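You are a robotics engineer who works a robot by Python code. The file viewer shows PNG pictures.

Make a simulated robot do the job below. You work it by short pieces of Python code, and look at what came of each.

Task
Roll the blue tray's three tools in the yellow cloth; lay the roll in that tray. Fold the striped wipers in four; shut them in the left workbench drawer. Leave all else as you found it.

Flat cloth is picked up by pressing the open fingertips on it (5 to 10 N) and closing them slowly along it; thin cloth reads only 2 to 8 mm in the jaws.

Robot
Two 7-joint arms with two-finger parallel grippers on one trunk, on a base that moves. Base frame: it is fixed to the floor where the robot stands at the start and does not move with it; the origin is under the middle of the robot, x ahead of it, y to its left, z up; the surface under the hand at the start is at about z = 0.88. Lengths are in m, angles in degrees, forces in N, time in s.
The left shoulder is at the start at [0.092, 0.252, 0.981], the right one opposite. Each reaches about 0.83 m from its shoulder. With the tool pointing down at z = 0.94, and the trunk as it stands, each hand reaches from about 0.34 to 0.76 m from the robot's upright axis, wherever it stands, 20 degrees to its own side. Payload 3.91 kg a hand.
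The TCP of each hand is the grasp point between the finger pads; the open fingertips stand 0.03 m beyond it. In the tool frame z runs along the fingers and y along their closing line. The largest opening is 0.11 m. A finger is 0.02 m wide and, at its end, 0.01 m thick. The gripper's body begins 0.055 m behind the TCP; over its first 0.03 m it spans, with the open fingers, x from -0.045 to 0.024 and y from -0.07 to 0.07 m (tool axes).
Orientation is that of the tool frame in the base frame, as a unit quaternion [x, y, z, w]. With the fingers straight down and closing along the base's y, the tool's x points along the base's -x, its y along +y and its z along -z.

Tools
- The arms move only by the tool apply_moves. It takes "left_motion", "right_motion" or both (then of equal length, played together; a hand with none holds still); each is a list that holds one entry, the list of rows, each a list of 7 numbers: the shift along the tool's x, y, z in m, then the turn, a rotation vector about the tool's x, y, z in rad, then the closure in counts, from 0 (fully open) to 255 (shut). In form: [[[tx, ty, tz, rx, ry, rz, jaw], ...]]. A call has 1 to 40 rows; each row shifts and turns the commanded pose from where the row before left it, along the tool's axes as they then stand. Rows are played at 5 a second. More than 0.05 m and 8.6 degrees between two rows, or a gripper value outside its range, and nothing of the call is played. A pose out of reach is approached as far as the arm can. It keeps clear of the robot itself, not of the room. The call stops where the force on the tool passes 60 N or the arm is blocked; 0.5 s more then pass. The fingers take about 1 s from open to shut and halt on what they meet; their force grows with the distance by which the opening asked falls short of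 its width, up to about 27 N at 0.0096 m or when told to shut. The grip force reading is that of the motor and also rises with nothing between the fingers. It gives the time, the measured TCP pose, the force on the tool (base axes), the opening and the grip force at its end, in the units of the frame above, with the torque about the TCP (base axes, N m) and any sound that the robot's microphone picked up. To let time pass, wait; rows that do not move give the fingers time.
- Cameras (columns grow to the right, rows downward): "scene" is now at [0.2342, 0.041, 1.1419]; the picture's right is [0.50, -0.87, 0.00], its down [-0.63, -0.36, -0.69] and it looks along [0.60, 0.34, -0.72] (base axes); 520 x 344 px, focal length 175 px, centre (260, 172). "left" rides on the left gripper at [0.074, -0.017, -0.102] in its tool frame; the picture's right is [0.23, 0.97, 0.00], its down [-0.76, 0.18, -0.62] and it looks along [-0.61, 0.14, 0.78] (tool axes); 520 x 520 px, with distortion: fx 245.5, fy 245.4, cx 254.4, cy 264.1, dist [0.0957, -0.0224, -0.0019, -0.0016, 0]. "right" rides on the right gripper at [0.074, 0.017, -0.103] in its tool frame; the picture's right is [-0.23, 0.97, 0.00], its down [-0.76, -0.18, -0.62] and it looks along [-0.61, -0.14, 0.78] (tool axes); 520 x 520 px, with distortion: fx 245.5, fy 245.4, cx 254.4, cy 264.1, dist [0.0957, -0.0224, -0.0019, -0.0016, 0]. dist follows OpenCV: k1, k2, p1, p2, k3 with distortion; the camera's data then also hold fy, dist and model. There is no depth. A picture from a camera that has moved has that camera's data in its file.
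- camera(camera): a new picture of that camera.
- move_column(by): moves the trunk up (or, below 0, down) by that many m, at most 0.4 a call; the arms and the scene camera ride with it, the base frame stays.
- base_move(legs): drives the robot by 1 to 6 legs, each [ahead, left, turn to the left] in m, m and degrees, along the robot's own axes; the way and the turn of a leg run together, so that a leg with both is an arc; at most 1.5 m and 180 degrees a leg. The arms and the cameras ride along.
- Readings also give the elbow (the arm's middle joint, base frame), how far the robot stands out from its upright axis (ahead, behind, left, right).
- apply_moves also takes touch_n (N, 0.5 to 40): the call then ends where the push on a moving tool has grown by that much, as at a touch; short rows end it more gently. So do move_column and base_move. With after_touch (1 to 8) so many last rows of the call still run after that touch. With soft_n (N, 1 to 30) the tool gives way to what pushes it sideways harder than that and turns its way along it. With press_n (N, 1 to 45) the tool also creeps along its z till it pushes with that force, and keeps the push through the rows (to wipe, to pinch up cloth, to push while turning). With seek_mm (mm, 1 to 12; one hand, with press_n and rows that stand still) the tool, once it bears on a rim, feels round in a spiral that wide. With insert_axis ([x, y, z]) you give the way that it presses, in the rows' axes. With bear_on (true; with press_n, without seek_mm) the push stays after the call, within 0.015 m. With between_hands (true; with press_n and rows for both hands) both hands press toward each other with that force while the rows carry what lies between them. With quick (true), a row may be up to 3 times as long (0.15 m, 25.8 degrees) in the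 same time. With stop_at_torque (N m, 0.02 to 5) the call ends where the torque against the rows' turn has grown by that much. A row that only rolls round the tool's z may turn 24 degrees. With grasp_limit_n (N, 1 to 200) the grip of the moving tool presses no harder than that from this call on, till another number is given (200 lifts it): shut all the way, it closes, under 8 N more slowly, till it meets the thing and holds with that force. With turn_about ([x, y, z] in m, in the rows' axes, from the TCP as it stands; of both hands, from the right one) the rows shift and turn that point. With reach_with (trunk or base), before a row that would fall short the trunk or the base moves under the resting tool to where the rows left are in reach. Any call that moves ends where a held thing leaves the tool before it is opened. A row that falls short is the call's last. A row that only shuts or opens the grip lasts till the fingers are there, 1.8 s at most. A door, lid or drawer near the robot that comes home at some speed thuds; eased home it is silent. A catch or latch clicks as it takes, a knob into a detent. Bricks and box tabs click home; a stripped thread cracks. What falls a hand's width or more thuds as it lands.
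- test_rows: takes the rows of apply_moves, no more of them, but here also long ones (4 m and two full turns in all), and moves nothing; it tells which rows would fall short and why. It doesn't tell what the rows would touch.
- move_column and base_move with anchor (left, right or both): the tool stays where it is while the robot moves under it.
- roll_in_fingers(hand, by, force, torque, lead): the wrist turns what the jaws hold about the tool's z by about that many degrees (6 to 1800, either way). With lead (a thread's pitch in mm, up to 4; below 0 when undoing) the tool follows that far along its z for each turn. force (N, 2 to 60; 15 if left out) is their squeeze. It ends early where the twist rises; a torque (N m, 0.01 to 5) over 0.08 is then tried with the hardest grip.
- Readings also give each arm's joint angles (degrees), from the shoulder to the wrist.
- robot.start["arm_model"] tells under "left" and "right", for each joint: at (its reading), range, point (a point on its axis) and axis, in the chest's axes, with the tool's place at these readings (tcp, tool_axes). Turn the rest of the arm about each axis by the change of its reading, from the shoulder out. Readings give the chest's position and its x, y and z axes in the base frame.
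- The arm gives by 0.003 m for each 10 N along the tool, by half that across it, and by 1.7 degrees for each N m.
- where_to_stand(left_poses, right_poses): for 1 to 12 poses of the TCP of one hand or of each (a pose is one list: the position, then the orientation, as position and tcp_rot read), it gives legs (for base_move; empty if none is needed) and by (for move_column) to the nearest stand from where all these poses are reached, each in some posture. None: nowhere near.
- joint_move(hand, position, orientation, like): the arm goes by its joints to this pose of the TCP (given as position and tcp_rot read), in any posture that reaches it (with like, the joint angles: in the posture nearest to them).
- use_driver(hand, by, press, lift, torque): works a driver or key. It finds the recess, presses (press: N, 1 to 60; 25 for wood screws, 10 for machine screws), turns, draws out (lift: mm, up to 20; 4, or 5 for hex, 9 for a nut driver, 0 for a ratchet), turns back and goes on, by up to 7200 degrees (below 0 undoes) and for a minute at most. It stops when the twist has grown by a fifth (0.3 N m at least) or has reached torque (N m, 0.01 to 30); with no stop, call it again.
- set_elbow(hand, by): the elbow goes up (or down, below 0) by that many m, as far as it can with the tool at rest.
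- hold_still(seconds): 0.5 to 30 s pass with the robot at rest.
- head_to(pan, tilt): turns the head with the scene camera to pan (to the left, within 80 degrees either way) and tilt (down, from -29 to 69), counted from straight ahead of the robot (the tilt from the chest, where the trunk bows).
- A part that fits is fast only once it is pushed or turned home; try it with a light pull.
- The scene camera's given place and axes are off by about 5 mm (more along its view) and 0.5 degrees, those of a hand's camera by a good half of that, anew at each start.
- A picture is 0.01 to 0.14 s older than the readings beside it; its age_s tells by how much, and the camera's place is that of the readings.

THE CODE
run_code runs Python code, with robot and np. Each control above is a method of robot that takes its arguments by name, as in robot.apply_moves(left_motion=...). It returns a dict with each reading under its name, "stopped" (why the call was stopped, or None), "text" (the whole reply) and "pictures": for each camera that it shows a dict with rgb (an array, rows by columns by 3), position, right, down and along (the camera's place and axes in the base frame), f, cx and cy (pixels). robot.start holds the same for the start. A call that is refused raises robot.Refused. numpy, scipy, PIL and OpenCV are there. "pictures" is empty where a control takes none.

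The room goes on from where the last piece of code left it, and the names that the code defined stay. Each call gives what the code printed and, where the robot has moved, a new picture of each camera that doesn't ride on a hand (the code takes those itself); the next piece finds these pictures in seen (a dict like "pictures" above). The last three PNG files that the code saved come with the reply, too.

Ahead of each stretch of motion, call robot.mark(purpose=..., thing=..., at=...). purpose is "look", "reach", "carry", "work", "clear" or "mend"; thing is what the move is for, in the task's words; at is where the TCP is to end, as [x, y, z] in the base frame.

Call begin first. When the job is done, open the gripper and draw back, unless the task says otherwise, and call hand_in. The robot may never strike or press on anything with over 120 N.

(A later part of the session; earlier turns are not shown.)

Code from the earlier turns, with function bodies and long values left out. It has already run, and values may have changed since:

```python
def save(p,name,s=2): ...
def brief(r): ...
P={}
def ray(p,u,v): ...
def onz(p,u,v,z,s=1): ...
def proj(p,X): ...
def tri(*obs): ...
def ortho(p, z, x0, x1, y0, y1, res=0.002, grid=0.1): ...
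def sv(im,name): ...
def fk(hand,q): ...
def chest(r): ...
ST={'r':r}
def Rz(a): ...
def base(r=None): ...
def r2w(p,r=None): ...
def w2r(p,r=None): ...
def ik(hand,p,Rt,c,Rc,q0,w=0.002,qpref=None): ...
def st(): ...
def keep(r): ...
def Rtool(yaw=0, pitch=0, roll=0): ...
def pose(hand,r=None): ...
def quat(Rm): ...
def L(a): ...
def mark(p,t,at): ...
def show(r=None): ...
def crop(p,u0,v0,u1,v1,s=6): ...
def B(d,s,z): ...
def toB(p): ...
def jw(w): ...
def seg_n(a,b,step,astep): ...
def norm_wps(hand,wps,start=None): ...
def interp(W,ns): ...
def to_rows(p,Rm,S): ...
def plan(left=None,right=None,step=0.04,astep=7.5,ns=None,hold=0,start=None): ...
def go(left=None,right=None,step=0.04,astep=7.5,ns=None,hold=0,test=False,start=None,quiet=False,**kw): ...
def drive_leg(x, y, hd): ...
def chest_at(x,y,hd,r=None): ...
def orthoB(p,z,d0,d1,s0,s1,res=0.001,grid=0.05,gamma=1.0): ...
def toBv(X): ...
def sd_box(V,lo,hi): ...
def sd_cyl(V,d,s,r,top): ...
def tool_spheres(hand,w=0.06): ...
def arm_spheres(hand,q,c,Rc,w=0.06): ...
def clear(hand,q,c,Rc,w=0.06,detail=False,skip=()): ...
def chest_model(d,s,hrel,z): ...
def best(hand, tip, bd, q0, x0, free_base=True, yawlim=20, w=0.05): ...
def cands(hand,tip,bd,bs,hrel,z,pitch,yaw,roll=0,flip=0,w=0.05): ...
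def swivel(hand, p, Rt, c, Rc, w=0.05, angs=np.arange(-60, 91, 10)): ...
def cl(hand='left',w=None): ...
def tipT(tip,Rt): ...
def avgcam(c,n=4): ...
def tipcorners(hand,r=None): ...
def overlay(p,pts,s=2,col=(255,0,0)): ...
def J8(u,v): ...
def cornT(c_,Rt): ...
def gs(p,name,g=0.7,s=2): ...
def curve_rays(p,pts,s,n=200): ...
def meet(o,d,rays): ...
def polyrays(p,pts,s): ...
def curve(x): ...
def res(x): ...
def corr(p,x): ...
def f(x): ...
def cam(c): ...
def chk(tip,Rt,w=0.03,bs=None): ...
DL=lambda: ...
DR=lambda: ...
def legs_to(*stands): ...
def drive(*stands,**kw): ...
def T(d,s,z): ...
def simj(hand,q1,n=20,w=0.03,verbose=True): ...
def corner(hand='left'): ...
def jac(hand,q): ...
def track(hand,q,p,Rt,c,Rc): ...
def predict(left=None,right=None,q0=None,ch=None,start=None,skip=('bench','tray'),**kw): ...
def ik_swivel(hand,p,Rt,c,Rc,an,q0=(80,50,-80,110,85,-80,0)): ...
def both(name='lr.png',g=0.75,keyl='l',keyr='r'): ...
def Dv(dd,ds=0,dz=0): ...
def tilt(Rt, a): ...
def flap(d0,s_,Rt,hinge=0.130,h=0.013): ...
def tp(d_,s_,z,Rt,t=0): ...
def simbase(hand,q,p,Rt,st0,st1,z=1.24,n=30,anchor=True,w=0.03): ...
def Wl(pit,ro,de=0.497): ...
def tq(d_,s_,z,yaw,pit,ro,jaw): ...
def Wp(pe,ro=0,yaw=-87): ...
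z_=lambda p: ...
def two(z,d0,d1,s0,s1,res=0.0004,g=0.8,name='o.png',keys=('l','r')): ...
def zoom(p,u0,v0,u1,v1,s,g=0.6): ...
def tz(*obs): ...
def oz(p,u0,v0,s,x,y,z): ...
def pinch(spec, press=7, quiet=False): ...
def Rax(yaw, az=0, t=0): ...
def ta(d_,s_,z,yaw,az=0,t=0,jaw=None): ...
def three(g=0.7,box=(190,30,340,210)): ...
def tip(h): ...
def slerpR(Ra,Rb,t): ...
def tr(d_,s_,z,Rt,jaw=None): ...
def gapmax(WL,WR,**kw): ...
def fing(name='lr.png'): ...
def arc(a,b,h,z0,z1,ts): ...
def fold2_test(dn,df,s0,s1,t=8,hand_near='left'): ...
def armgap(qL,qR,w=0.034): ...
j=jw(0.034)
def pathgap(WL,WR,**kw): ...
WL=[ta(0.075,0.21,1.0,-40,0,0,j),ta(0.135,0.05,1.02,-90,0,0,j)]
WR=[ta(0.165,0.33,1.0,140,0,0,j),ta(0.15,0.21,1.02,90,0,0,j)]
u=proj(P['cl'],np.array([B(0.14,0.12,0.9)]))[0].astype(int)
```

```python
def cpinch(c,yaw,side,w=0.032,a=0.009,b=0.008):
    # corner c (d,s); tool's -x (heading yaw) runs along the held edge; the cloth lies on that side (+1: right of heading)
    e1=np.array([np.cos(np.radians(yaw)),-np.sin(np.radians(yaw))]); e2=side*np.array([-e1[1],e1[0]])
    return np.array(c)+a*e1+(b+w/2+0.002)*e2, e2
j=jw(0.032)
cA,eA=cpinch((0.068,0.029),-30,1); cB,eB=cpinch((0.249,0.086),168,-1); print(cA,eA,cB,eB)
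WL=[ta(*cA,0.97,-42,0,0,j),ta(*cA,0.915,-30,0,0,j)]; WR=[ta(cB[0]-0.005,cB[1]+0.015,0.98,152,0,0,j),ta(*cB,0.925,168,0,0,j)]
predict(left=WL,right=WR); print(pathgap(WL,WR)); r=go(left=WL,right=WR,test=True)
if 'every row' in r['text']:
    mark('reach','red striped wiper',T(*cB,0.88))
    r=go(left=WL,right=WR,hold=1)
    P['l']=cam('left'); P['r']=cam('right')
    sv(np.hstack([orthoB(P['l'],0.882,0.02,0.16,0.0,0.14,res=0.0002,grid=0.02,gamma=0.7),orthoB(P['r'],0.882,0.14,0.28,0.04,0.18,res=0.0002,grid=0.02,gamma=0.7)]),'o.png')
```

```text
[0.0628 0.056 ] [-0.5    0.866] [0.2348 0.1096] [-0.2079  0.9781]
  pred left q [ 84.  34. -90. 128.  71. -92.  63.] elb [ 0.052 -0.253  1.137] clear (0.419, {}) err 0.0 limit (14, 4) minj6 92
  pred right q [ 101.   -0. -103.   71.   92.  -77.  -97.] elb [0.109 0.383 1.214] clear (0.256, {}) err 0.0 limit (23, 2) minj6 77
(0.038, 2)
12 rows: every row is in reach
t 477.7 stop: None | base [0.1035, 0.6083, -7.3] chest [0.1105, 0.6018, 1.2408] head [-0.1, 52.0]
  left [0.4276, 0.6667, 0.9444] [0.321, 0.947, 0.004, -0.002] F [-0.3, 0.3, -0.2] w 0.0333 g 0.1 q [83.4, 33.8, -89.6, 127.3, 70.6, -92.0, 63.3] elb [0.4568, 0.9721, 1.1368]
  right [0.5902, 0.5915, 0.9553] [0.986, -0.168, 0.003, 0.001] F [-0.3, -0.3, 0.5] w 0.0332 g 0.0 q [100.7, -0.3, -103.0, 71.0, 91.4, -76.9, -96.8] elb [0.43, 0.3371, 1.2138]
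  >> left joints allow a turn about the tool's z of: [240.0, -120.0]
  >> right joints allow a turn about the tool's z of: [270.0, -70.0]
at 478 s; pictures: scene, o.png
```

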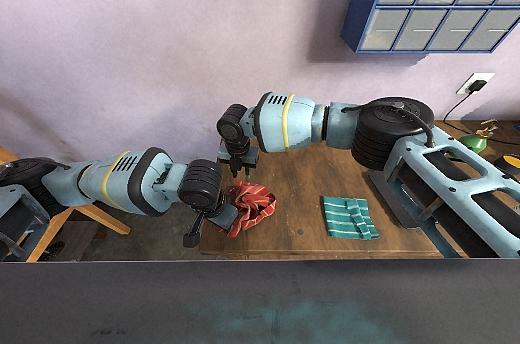

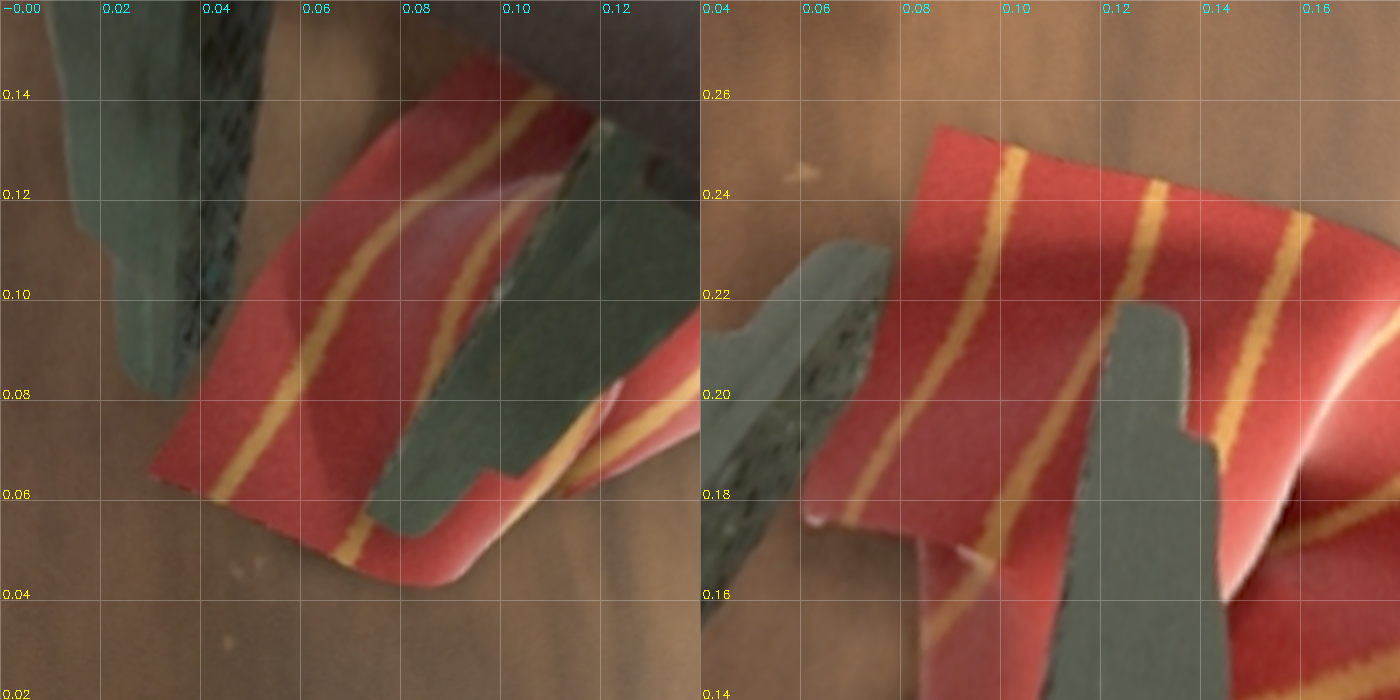

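```python
cA,eA=cpinch((0.065,0.030),-30,1,a=0.008); cB,eB=cpinch((0.255,0.088),168,-1,a=0.008)
r=go(left=[ta(*cA,0.887,-30,0,0,j)],right=[ta(*cB,0.888,168,0,0,j)],ns=[3],quiet=True)
mark('work','red striped wiper',T(*cB,0.88))
r=pinch({'left':Dv(*(0.008*eA),0),'right':Dv(*(0.008*eB),0)},press=8)
fing()
```

```text
t 481.9 stop: None | base [0.1035, 0.6083, -7.3] chest [0.1097, 0.6017, 1.2407] head [-0.1, 52.0]
  left [0.4185, 0.6585, 0.9088] [0.32, 0.947, 0.0, 0.003] F [1.1, 0.8, 7.5] w 0.002 g 26.7 q [79.2, 32.4, -92.3, 125.5, 64.4, -89.5, 63.8] elb [0.4512, 0.965, 1.1139]
  right [0.5952, 0.5798, 0.9096] [0.986, -0.169, -0.001, -0.002] F [-0.4, 1.5, 8.4] w 0.0019 g 27.0 q [95.7, 0.0, -104.1, 67.3, 88.5, -73.9, -99.6] elb [0.4269, 0.3352, 1.1853]
  >> left joints allow a turn about the tool's z of: [250.0, -120.0]
  >> right joints allow a turn about the tool's z of: [270.0, -70.0]
  !! left off by [ 0.0005  0.0009 -0.0084]
  !! right off by [ 0.001   0.0012 -0.0079]
at 482 s; pictures: scene, lr.png
```

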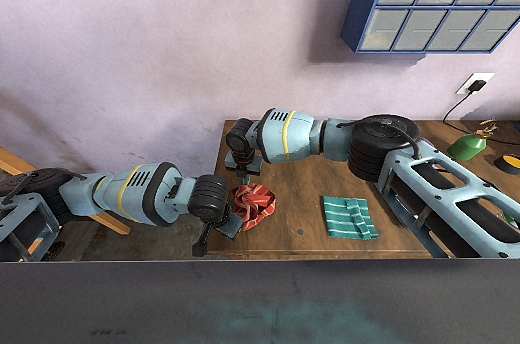

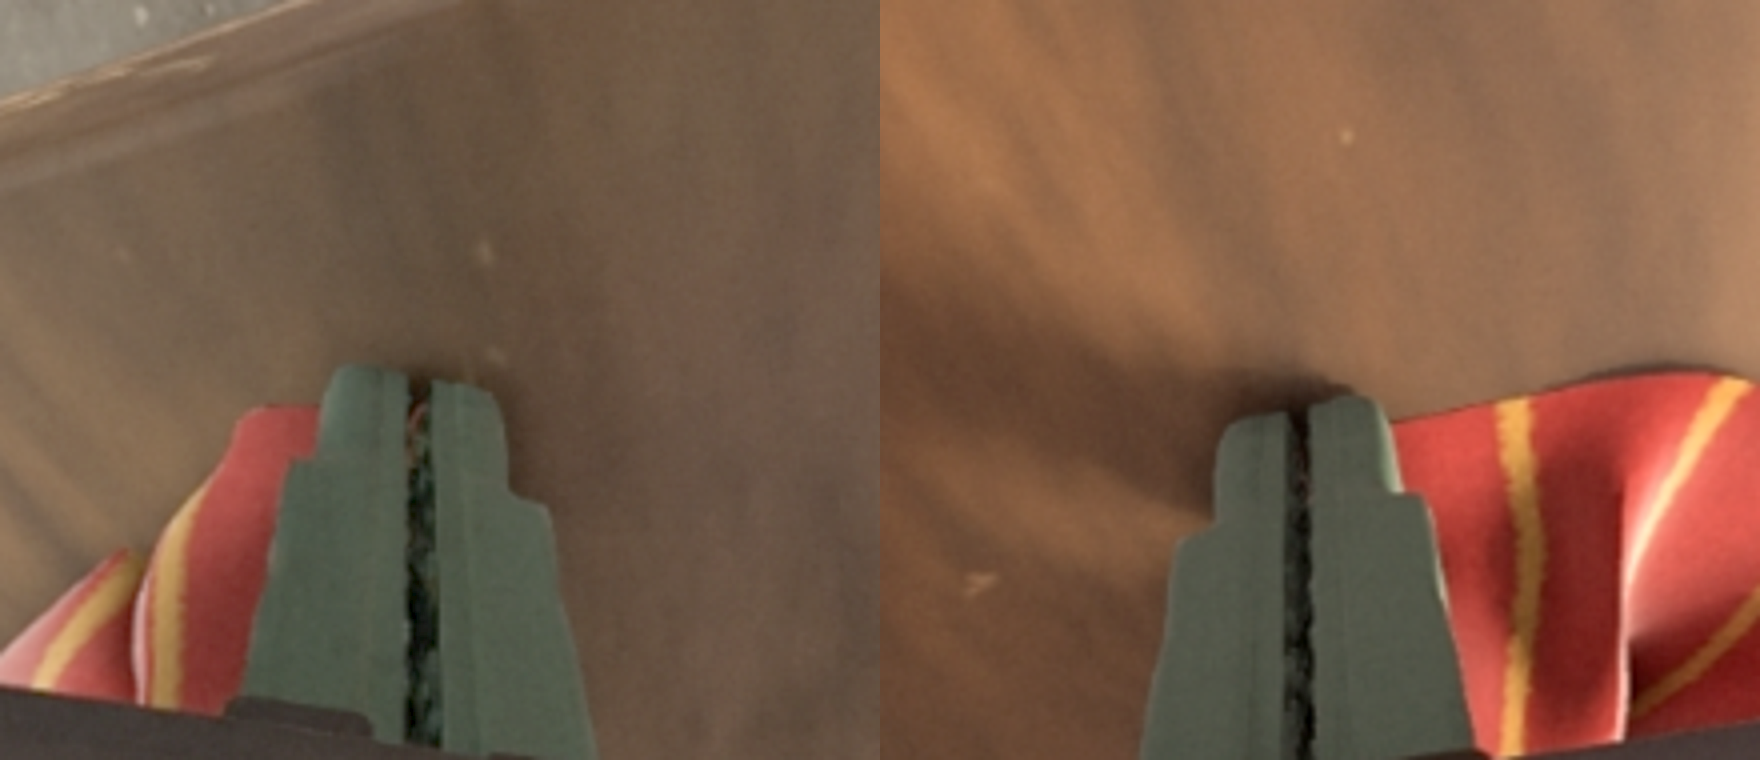

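```python
WL=[ta(0.065,0.06,0.98,-38,0,0,255),ta(0.075,0.055,1.09,-62,20,6,255),ta(0.085,0.055,1.15,-90,20,14,255)]
WR=[ta(0.235,0.15,0.98,155,0,0,255),ta(0.185,0.245,1.09,122,160,6,255),ta(0.085,0.305,1.15,90,160,14,255)]
o=predict(left=WL,right=WR); print(pathgap(WL,WR),gapmax(WL,WR)); r=go(left=WL,right=WR,test=True)
if 'every row' in r['text']:
    mark('work','red striped wiper',WR[-1][0])
    r=go(left=WL,right=WR,step=0.025,hold=4)
    P['s']=cam('scene'); P['r']=cam('right'); P['l']=cam('left')
    sv(zoom(P['s'],170,70,380,270,5,0.7),'s.png'); sv(np.hstack([zoom(P['l'],100,20,420,310,2,0.7),zoom(P['r'],100,20,420,310,2,0.8)]),'lr.png')
```

```text
pred left q [102.  39. -63. 129. 101. -98.   1.] elb [ 0.052 -0.28   1.245] clear (0.467, {}) err 0.0 limit (13, 4) minj6 92
  pred right q [125.  51. -88. 131. 110. -82.  -9.] elb [-0.008  0.652  1.323] clear (0.222, {}) err 0.0 limit (13, 4) minj6 76
(0.083, 0) [0.192 0.192 0.192 0.192 0.196 0.201 0.21  0.22  0.221 0.225 0.232 0.241
 0.252]
13 rows: every row is in reach
t 486.7 stop: None | base [0.1035, 0.6083, -7.3] chest [0.1104, 0.6017, 1.2406] head [-0.1, 52.0]
  left [0.4489, 0.6712, 1.1753] [0.746, 0.655, -0.063, 0.105] F [-0.6, 0.3, -0.3] w 0.002 g 26.8 q [101.1, 39.1, -62.3, 128.7, 101.0, -98.1, 1.1] elb [0.4602, 1.0011, 1.2399]
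  right [0.4135, 0.4082, 1.176] [-0.657, 0.744, 0.044, 0.113] F [-0.5, 0.2, -0.1] w 0.0019 g 27.3 q [124.9, 51.1, -88.3, 130.9, 109.8, -81.2, -9.3] elb [0.279, 0.083, 1.3218]
  >> left joints allow a turn about the tool's z of: [170.0, -170.0]
  >> right joints allow a turn about the tool's z of: [200.0, -160.0]
  !! left off by [ 0.0013  0.0007 -0.0038]
at 487 s; pictures: scene, s.png, lr.png
```

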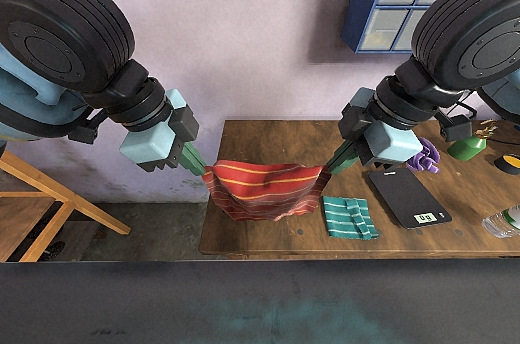

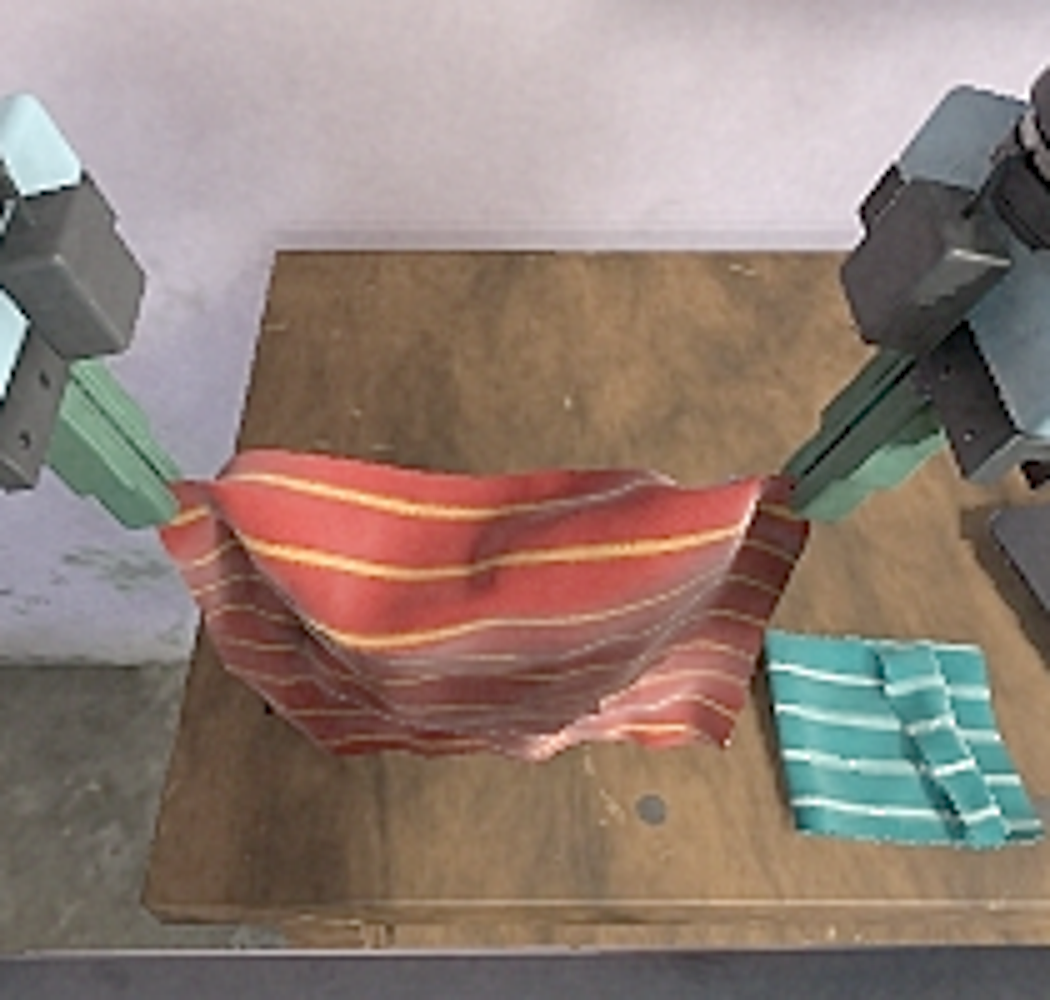

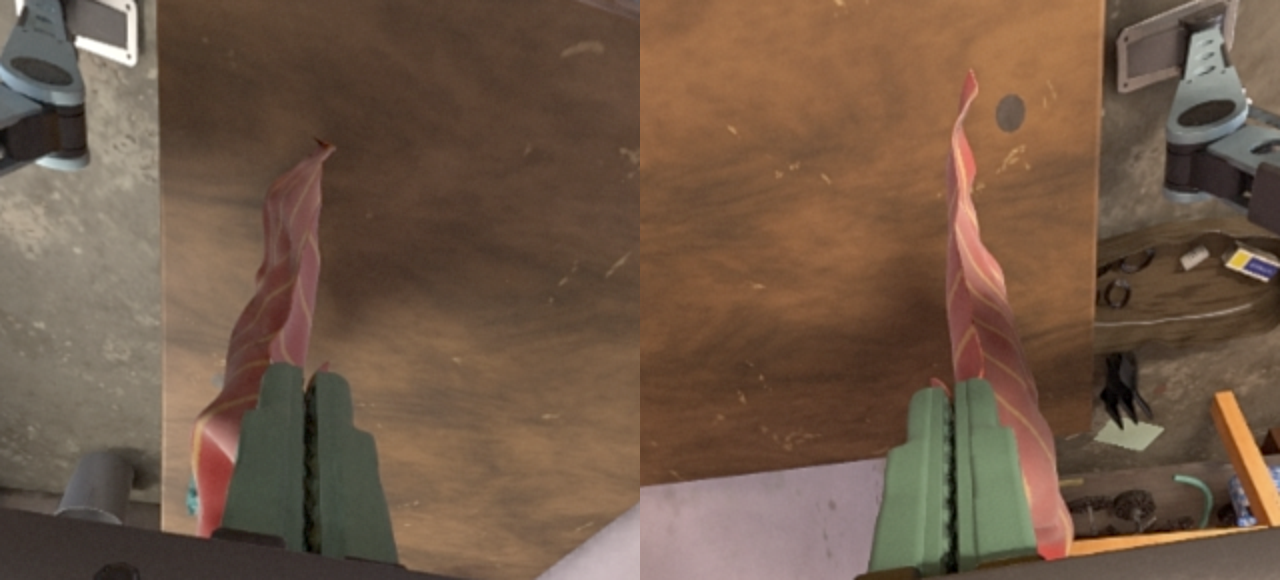

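```python
prof=[(0.03,1.125,1.0),(0.065,1.08,0.8),(0.17,0.99,0.4),(0.262,0.912,0.0)]
WL=[ta(d_,0.046,z,-90,15,14*k,255) for d_,z,k in prof]
WR=[ta(d_,0.321,z,90,165,14*k,255) for d_,z,k in prof]
o=predict(left=WL,right=WR); print(gapmax(WL,WR)); r=go(left=WL,right=WR,test=True)
if 'every row' in r['text']:
    mark('work','red striped wiper',WR[-1][0])
    r=go(left=WL,right=WR,ns=[6,3,6,6],hold=1)
    P['s']=avgcam('scene'); P['r']=cam('right'); P['l']=cam('left')
    sv(orthoB(P['s'],0.882,-0.02,0.36,-0.02,0.42,res=0.0005,gamma=0.8),'o.png'); sv(np.hstack([zoom(P['l'],0,20,520,310,2,0.7)[:,100:-200],zoom(P['r'],0,20,520,310,2,0.8)[:,200:-100]]),'lr.png')
```

```text
pred left q [ 86.  24. -82.  84.  74. -89. -31.] elb [ 0.079 -0.202  1.147] clear (0.286, {}) err 0.0 limit (4, 4) minj6 89
  pred right q [ 101.   30. -105.   87.   89.  -74.  -32.] elb [0.079 0.554 1.219] clear (0.181, {}) err 0.0 limit (2, 4) minj6 74
[0.266 0.277 0.277 0.277 0.277 0.276 0.276 0.276 0.276 0.275 0.275 0.275]
12 rows: every row is in reach
t 492.7 stop: None | base [0.1035, 0.6083, -7.3] chest [0.1097, 0.6015, 1.241] head [-0.1, 52.0]
  left [0.6253, 0.6494, 0.9425] [0.752, 0.659, 0.0, 0.0] F [-0.5, 0.2, -0.2] w 0.002 g 27.2 q [85.9, 24.4, -82.1, 84.2, 74.3, -88.9, -31.1] elb [0.4762, 0.919, 1.1459]
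  right [0.5896, 0.3762, 0.9424] [-0.659, 0.752, 0.001, -0.001] F [-0.5, -0.3, 0.1] w 0.0019 g 26.8 q [101.4, 30.0, -105.3, 87.2, 89.3, -73.8, -32.6] elb [0.3781, 0.17, 1.2191]
  >> left joints allow a turn about the tool's z of: [140.0, -220.0]
  >> right joints allow a turn about the tool's z of: [200.0, -140.0]
at 493 s; pictures: scene, o.png, lr.png
```

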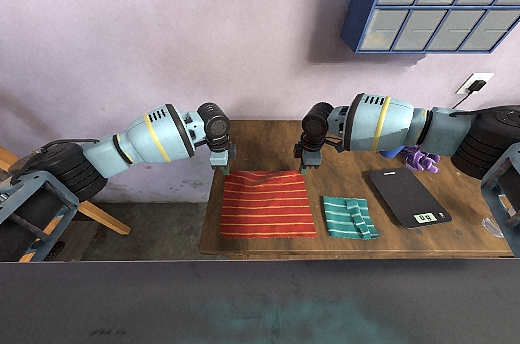

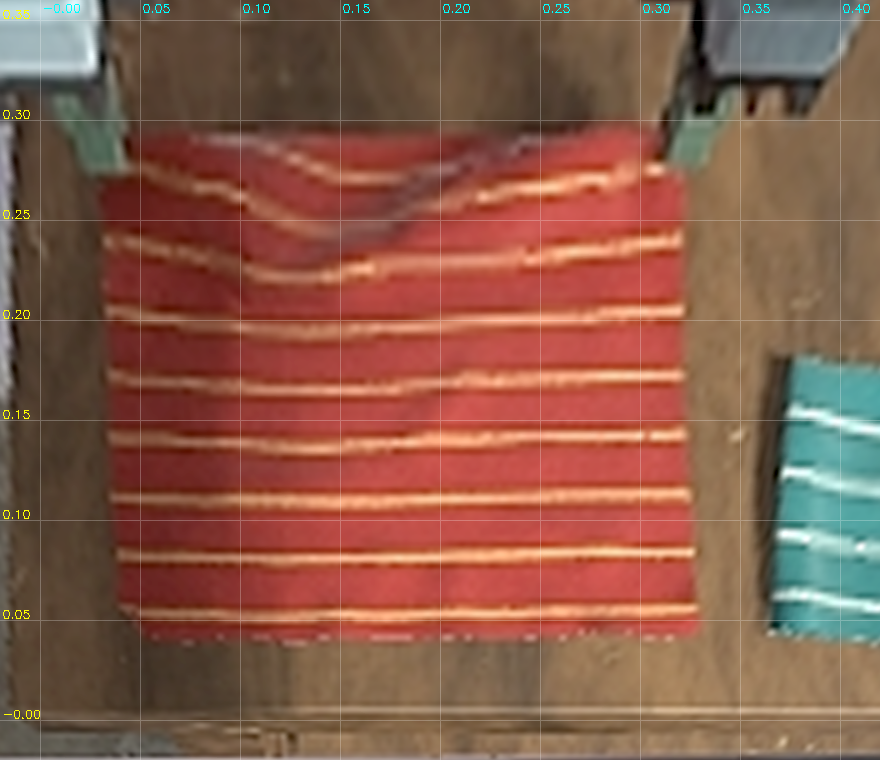

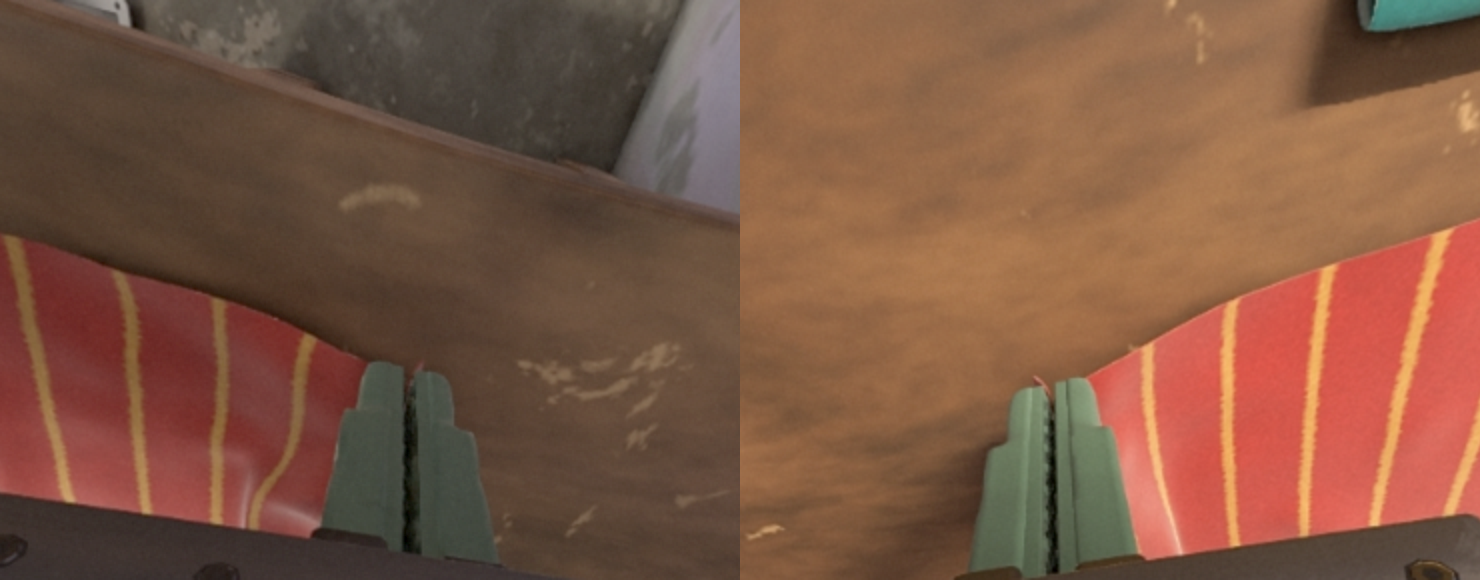

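```python
ts=[0.3,0.5,0.7,0.88]
aL=arc((0.27,0.045),(0.082,0.047),0.068,0.88,0.893,ts); aR=arc((0.27,0.324),(0.084,0.332),0.068,0.88,0.893,ts)
WL=[ta(*p,-90,0,0,255) for p in aL]; WR=[ta(*p,90,0,0,255) for p in aR]
print(gapmax(WL,WR))
mark('work','red striped wiper',WR[-1][0])
r=go(left=WL,right=WR,step=0.025,hold=1)
P['l']=cam('left'); P['r']=cam('right'); P['s']=avgcam('scene')
sv(np.hstack([orthoB(P['l'],0.882,0.0,0.14,-0.02,0.12,res=0.0002,grid=0.02,gamma=0.6),orthoB(P['r'],0.882,0.0,0.14,0.25,0.39,res=0.0002,grid=0.02,gamma=0.8)]),'o.png')
sv(orthoB(P['s'],0.885,-0.02,0.26,-0.02,0.42,res=0.0005,gamma=0.8),'s.png')
```

```text
[0.278 0.28  0.281 0.282 0.283 0.284 0.284 0.285]
t 495.0 stop: None | base [0.1035, 0.6083, -7.3] chest [0.11, 0.6015, 1.2413] head [-0.1, 52.0]
  left [0.4609, 0.6698, 0.9459] [0.751, 0.66, -0.001, 0.0] F [-0.5, 0.0, -0.5] w 0.002 g 27.4 q [81.0, 35.0, -84.8, 122.2, 70.6, -92.9, -4.1] elb [0.4511, 0.9788, 1.1301]
  right [0.4255, 0.3886, 0.9461] [-0.66, 0.751, 0.0, 0.001] F [-0.3, -0.2, 0.0] w 0.0019 g 27.1 q [102.2, 43.6, -108.6, 125.8, 77.7, -74.7, -6.1] elb [0.3271, 0.108, 1.222]
  >> left joints allow a turn about the tool's z of: [170.0, -180.0]
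  >> right joints allow a turn about the tool's z of: [180.0, -170.0]
at 495 s; pictures: scene, o.png, s.png
```

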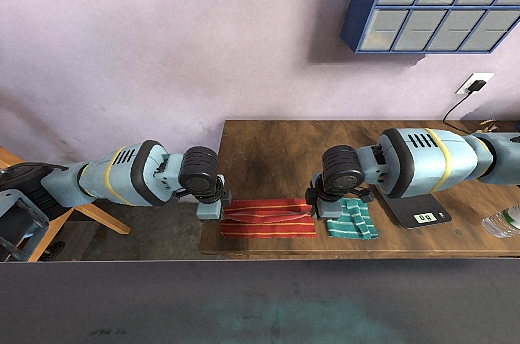

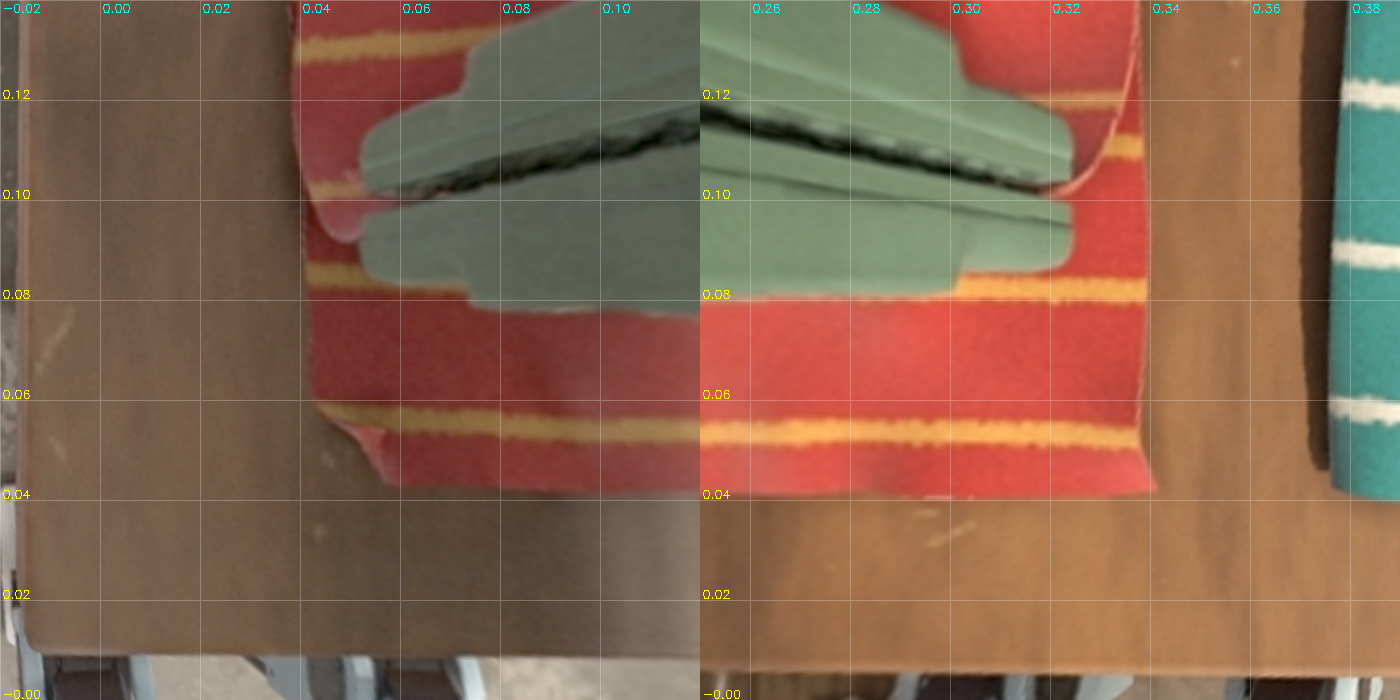

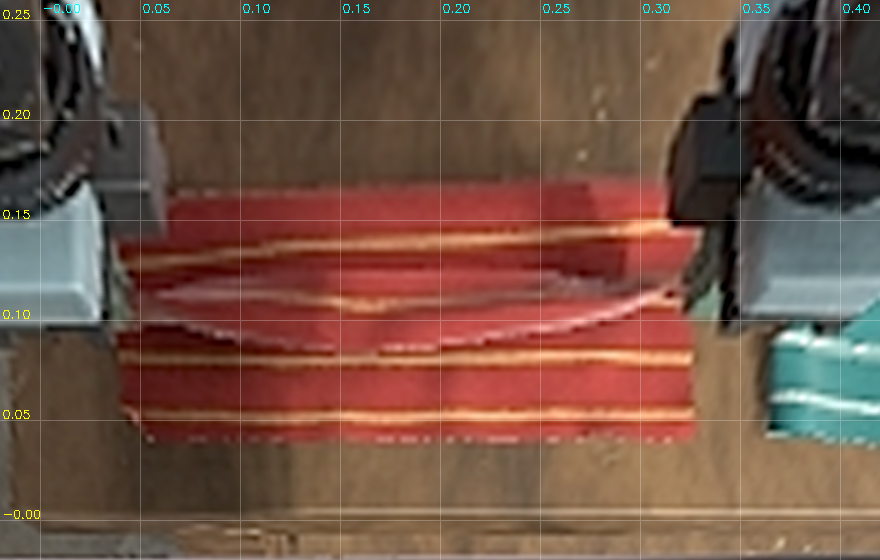

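```python
jo=jw(0.02)
WL=[ta(0.083,0.049,0.889,-90,0,0,255),ta(0.083,0.049,0.8857,-90,0,0,jo),ta(0.022,0.048,0.885,-90,0,0,jo),ta(0.03,0.06,0.94,-90,0,0,jw(0.03))]
WR=[ta(0.081,0.332,0.890,90,0,0,255),ta(0.081,0.332,0.8867,90,0,0,jo),ta(0.022,0.331,0.886,90,0,0,jo),ta(0.035,0.31,0.94,90,0,0,jw(0.03))]
o=predict(left=WL,right=WR); r=go(left=WL,right=WR,test=True)
if 'every row' in r['text']:
    mark('work','red striped wiper',WR[0][0])
    r=go(left=WL[:1],right=WR[:1],ns=[4],quiet=True)
    mark('clear','red striped wiper',WR[-1][0])
    r=go(left=WL[1:],right=WR[1:],ns=[3,8,3],hold=1)
    P['l']=cam('left'); P['r']=cam('right'); P['s']=avgcam('scene')
    sv(np.hstack([orthoB(P['l'],0.885,0.0,0.2,0.0,0.2,res=0.00025,grid=0.02,gamma=0.6),orthoB(P['r'],0.885,0.0,0.2,0.18,0.38,res=0.00025,grid=0.02,gamma=0.8)]),'o.png')
    sv(orthoB(P['s'],0.885,-0.02,0.26,-0.02,0.42,res=0.0005,gamma=0.8),'s.png')
```

```text
pred left q [ 81.  33. -84. 134.  72. -98.   9.] elb [ 0.051 -0.246  1.126] clear (0.465, {}) err 0.0 limit (10, 4) minj6 91
  pred right q [ 103.   41. -107.  137.   77.  -78.    7.] elb [0.045 0.611 1.228] clear (0.164, {}) err 0.0 limit (6, 4) minj6 73
6 rows: every row is in reach
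t 499.5 stop: None | base [0.1035, 0.6083, -7.3] chest [0.1103, 0.6016, 1.2407] head [-0.1, 52.0]
  left [0.3937, 0.6654, 0.9698] [0.751, 0.661, 0.003, -0.001] F [-0.5, 0.2, -0.1] w 0.0306 g 0.1 q [81.0, 32.4, -84.7, 134.2, 71.7, -98.4, 9.8] elb [0.456, 0.9649, 1.1259]
  right [0.3664, 0.4175, 0.9707] [-0.659, 0.752, -0.002, -0.002] F [-0.5, 0.0, -0.1] w 0.0303 g 0.0 q [103.9, 41.0, -107.6, 137.5, 77.6, -78.5, 7.8] elb [0.3388, 0.119, 1.2302]
  >> left joints allow a turn about the tool's z of: [190.0, -170.0]
  >> right joints allow a turn about the tool's z of: [170.0, -180.0]
at 500 s; pictures: scene, o.png, s.png
```

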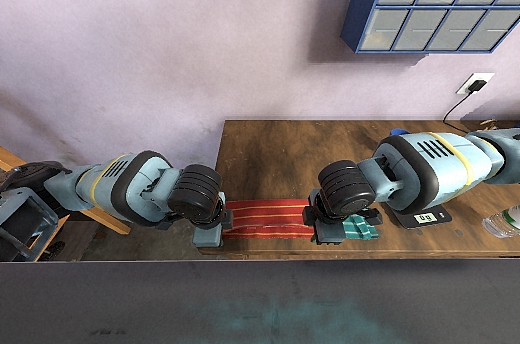

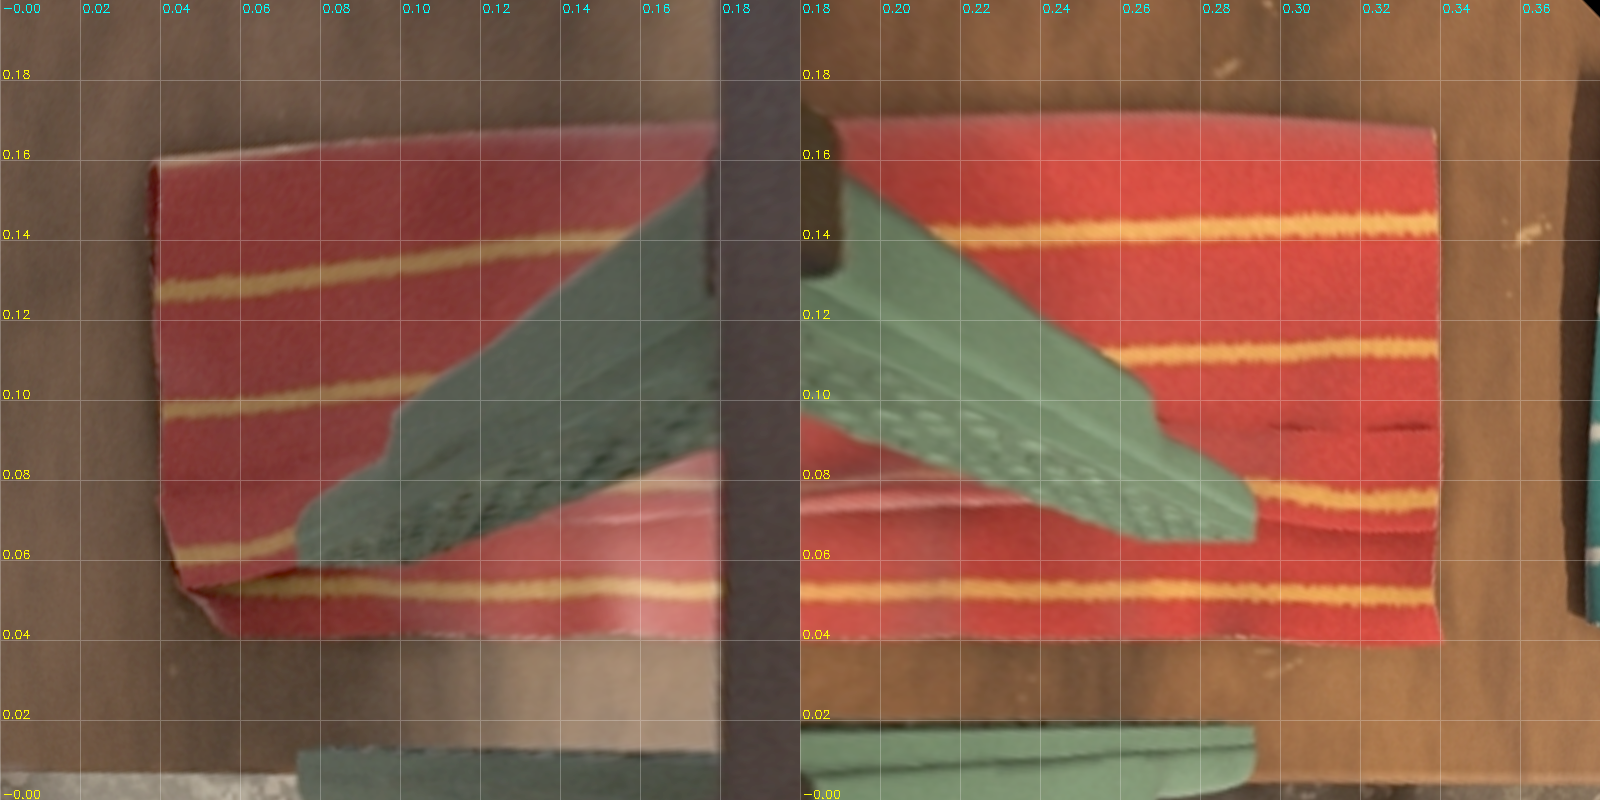

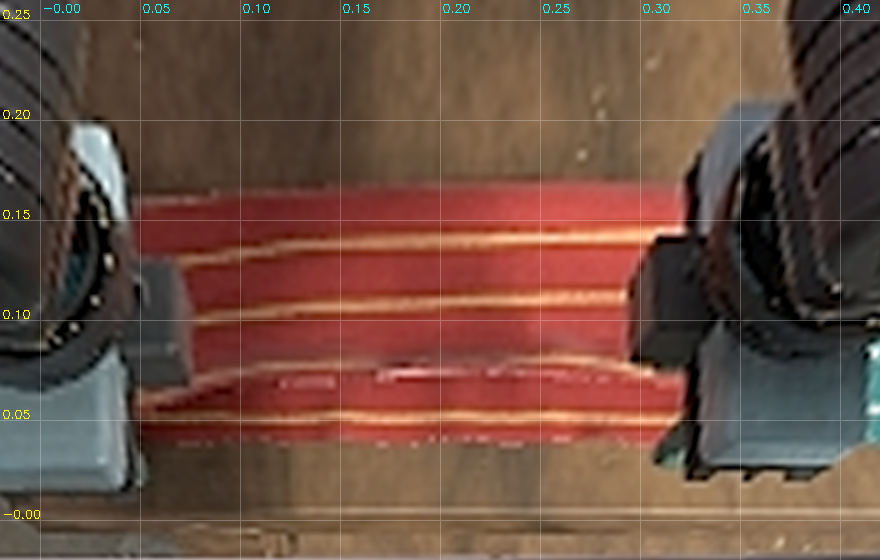

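```python
j=jw(0.03)
cL=(0.161-0.008-0.017,0.051); cR=(0.168-0.008-0.017,0.328)
WL=[ta(cL[0]-0.01,cL[1],0.93,-90,0,0,j),ta(*cL,0.890,-90,0,0,j)]; WR=[ta(cR[0]-0.01,cR[1],0.93,90,0,0,j),ta(*cR,0.891,90,0,0,j)]
mark('mend','red striped wiper',T(*cR,0.88))
r=go(left=WL,right=WR,ns=[3,3],quiet=True)
r=pinch({'left':Dv(-0.008,0,0),'right':Dv(-0.008,0,0)},press=8)
fing('lr0.png')
if min(r['left_gripper_width'],r['right_gripper_width'])>0.001:
    WL=[ta(0.11,0.051,0.93,-90,0,0,255),ta(0.075,0.05,1.0,-90,0,0,255)]; WR=[ta(0.115,0.329,0.93,90,0,0,255),ta(0.075,0.331,1.0,90,0,0,255)]
    r=go(left=WL,right=WR,ns=[4,4],hold=3)
    P['l']=cam('left'); P['r']=cam('right'); P['s']=cam('scene')
    sv(np.hstack([zoom(P['l'],150,60,370,300,4,0.6),zoom(P['r'],150,60,370,300,4,0.8)]),'lr.png'); sv(zoom(P['s'],190,170,350,270,6,0.7),'s.png')
```

```text
t 504.5 stop: None | base [0.1035, 0.6083, -7.3] chest [0.11, 0.6016, 1.2406] head [-0.1, 52.0]
  left [0.4931, 0.6609, 0.9091] [0.752, 0.659, -0.001, 0.005] F [1.1, -0.8, 7.4] w 0.0017 g 22.7 q [78.8, 32.9, -86.3, 113.2, 67.0, -88.6, -10.2] elb [0.45, 0.9682, 1.1149]
  right [0.4646, 0.3867, 0.9102] [-0.66, 0.751, 0.001, 0.004] F [1.5, 0.4, 7.9] w 0.0019 g 27.0 q [98.3, 40.3, -108.9, 115.4, 76.4, -71.4, -12.1] elb [0.3399, 0.122, 1.2019]
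  >> left joints allow a turn about the tool's z of: [170.0, -200.0]
  >> right joints allow a turn about the tool's z of: [190.0, -160.0]
  !! left off by [ 0.0001 -0.0007 -0.011 ]
  !! right off by [ 0.001   0.0008 -0.0102]
t 506.7 stop: None | base [0.1035, 0.6083, -7.3] chest [0.1103, 0.6015, 1.2407] head [-0.1, 52.0]
  left [0.4401, 0.6695, 1.0267] [0.752, 0.659, 0.0, -0.004] F [-1.0, -2.1, -0.3] w 0.0017 g 23.0 q [87.4, 33.7, -77.4, 128.5, 82.3, -101.3, 2.6] elb [0.4651, 0.9711, 1.1628]
  right [0.4034, 0.3912, 1.0271] [-0.66, 0.751, 0.001, -0.003] F [-0.3, 2.0, 0.0] w 0.0019 g 27.4 q [110.2, 46.2, -101.6, 133.0, 89.4, -82.1, -3.7] elb [0.3171, 0.0988, 1.261]
  >> left joints allow a turn about the tool's z of: [170.0, -170.0]
  >> right joints allow a turn about the tool's z of: [170.0, -160.0]
at 507 s; pictures: scene, lr0.png, lr.png, s.png
```

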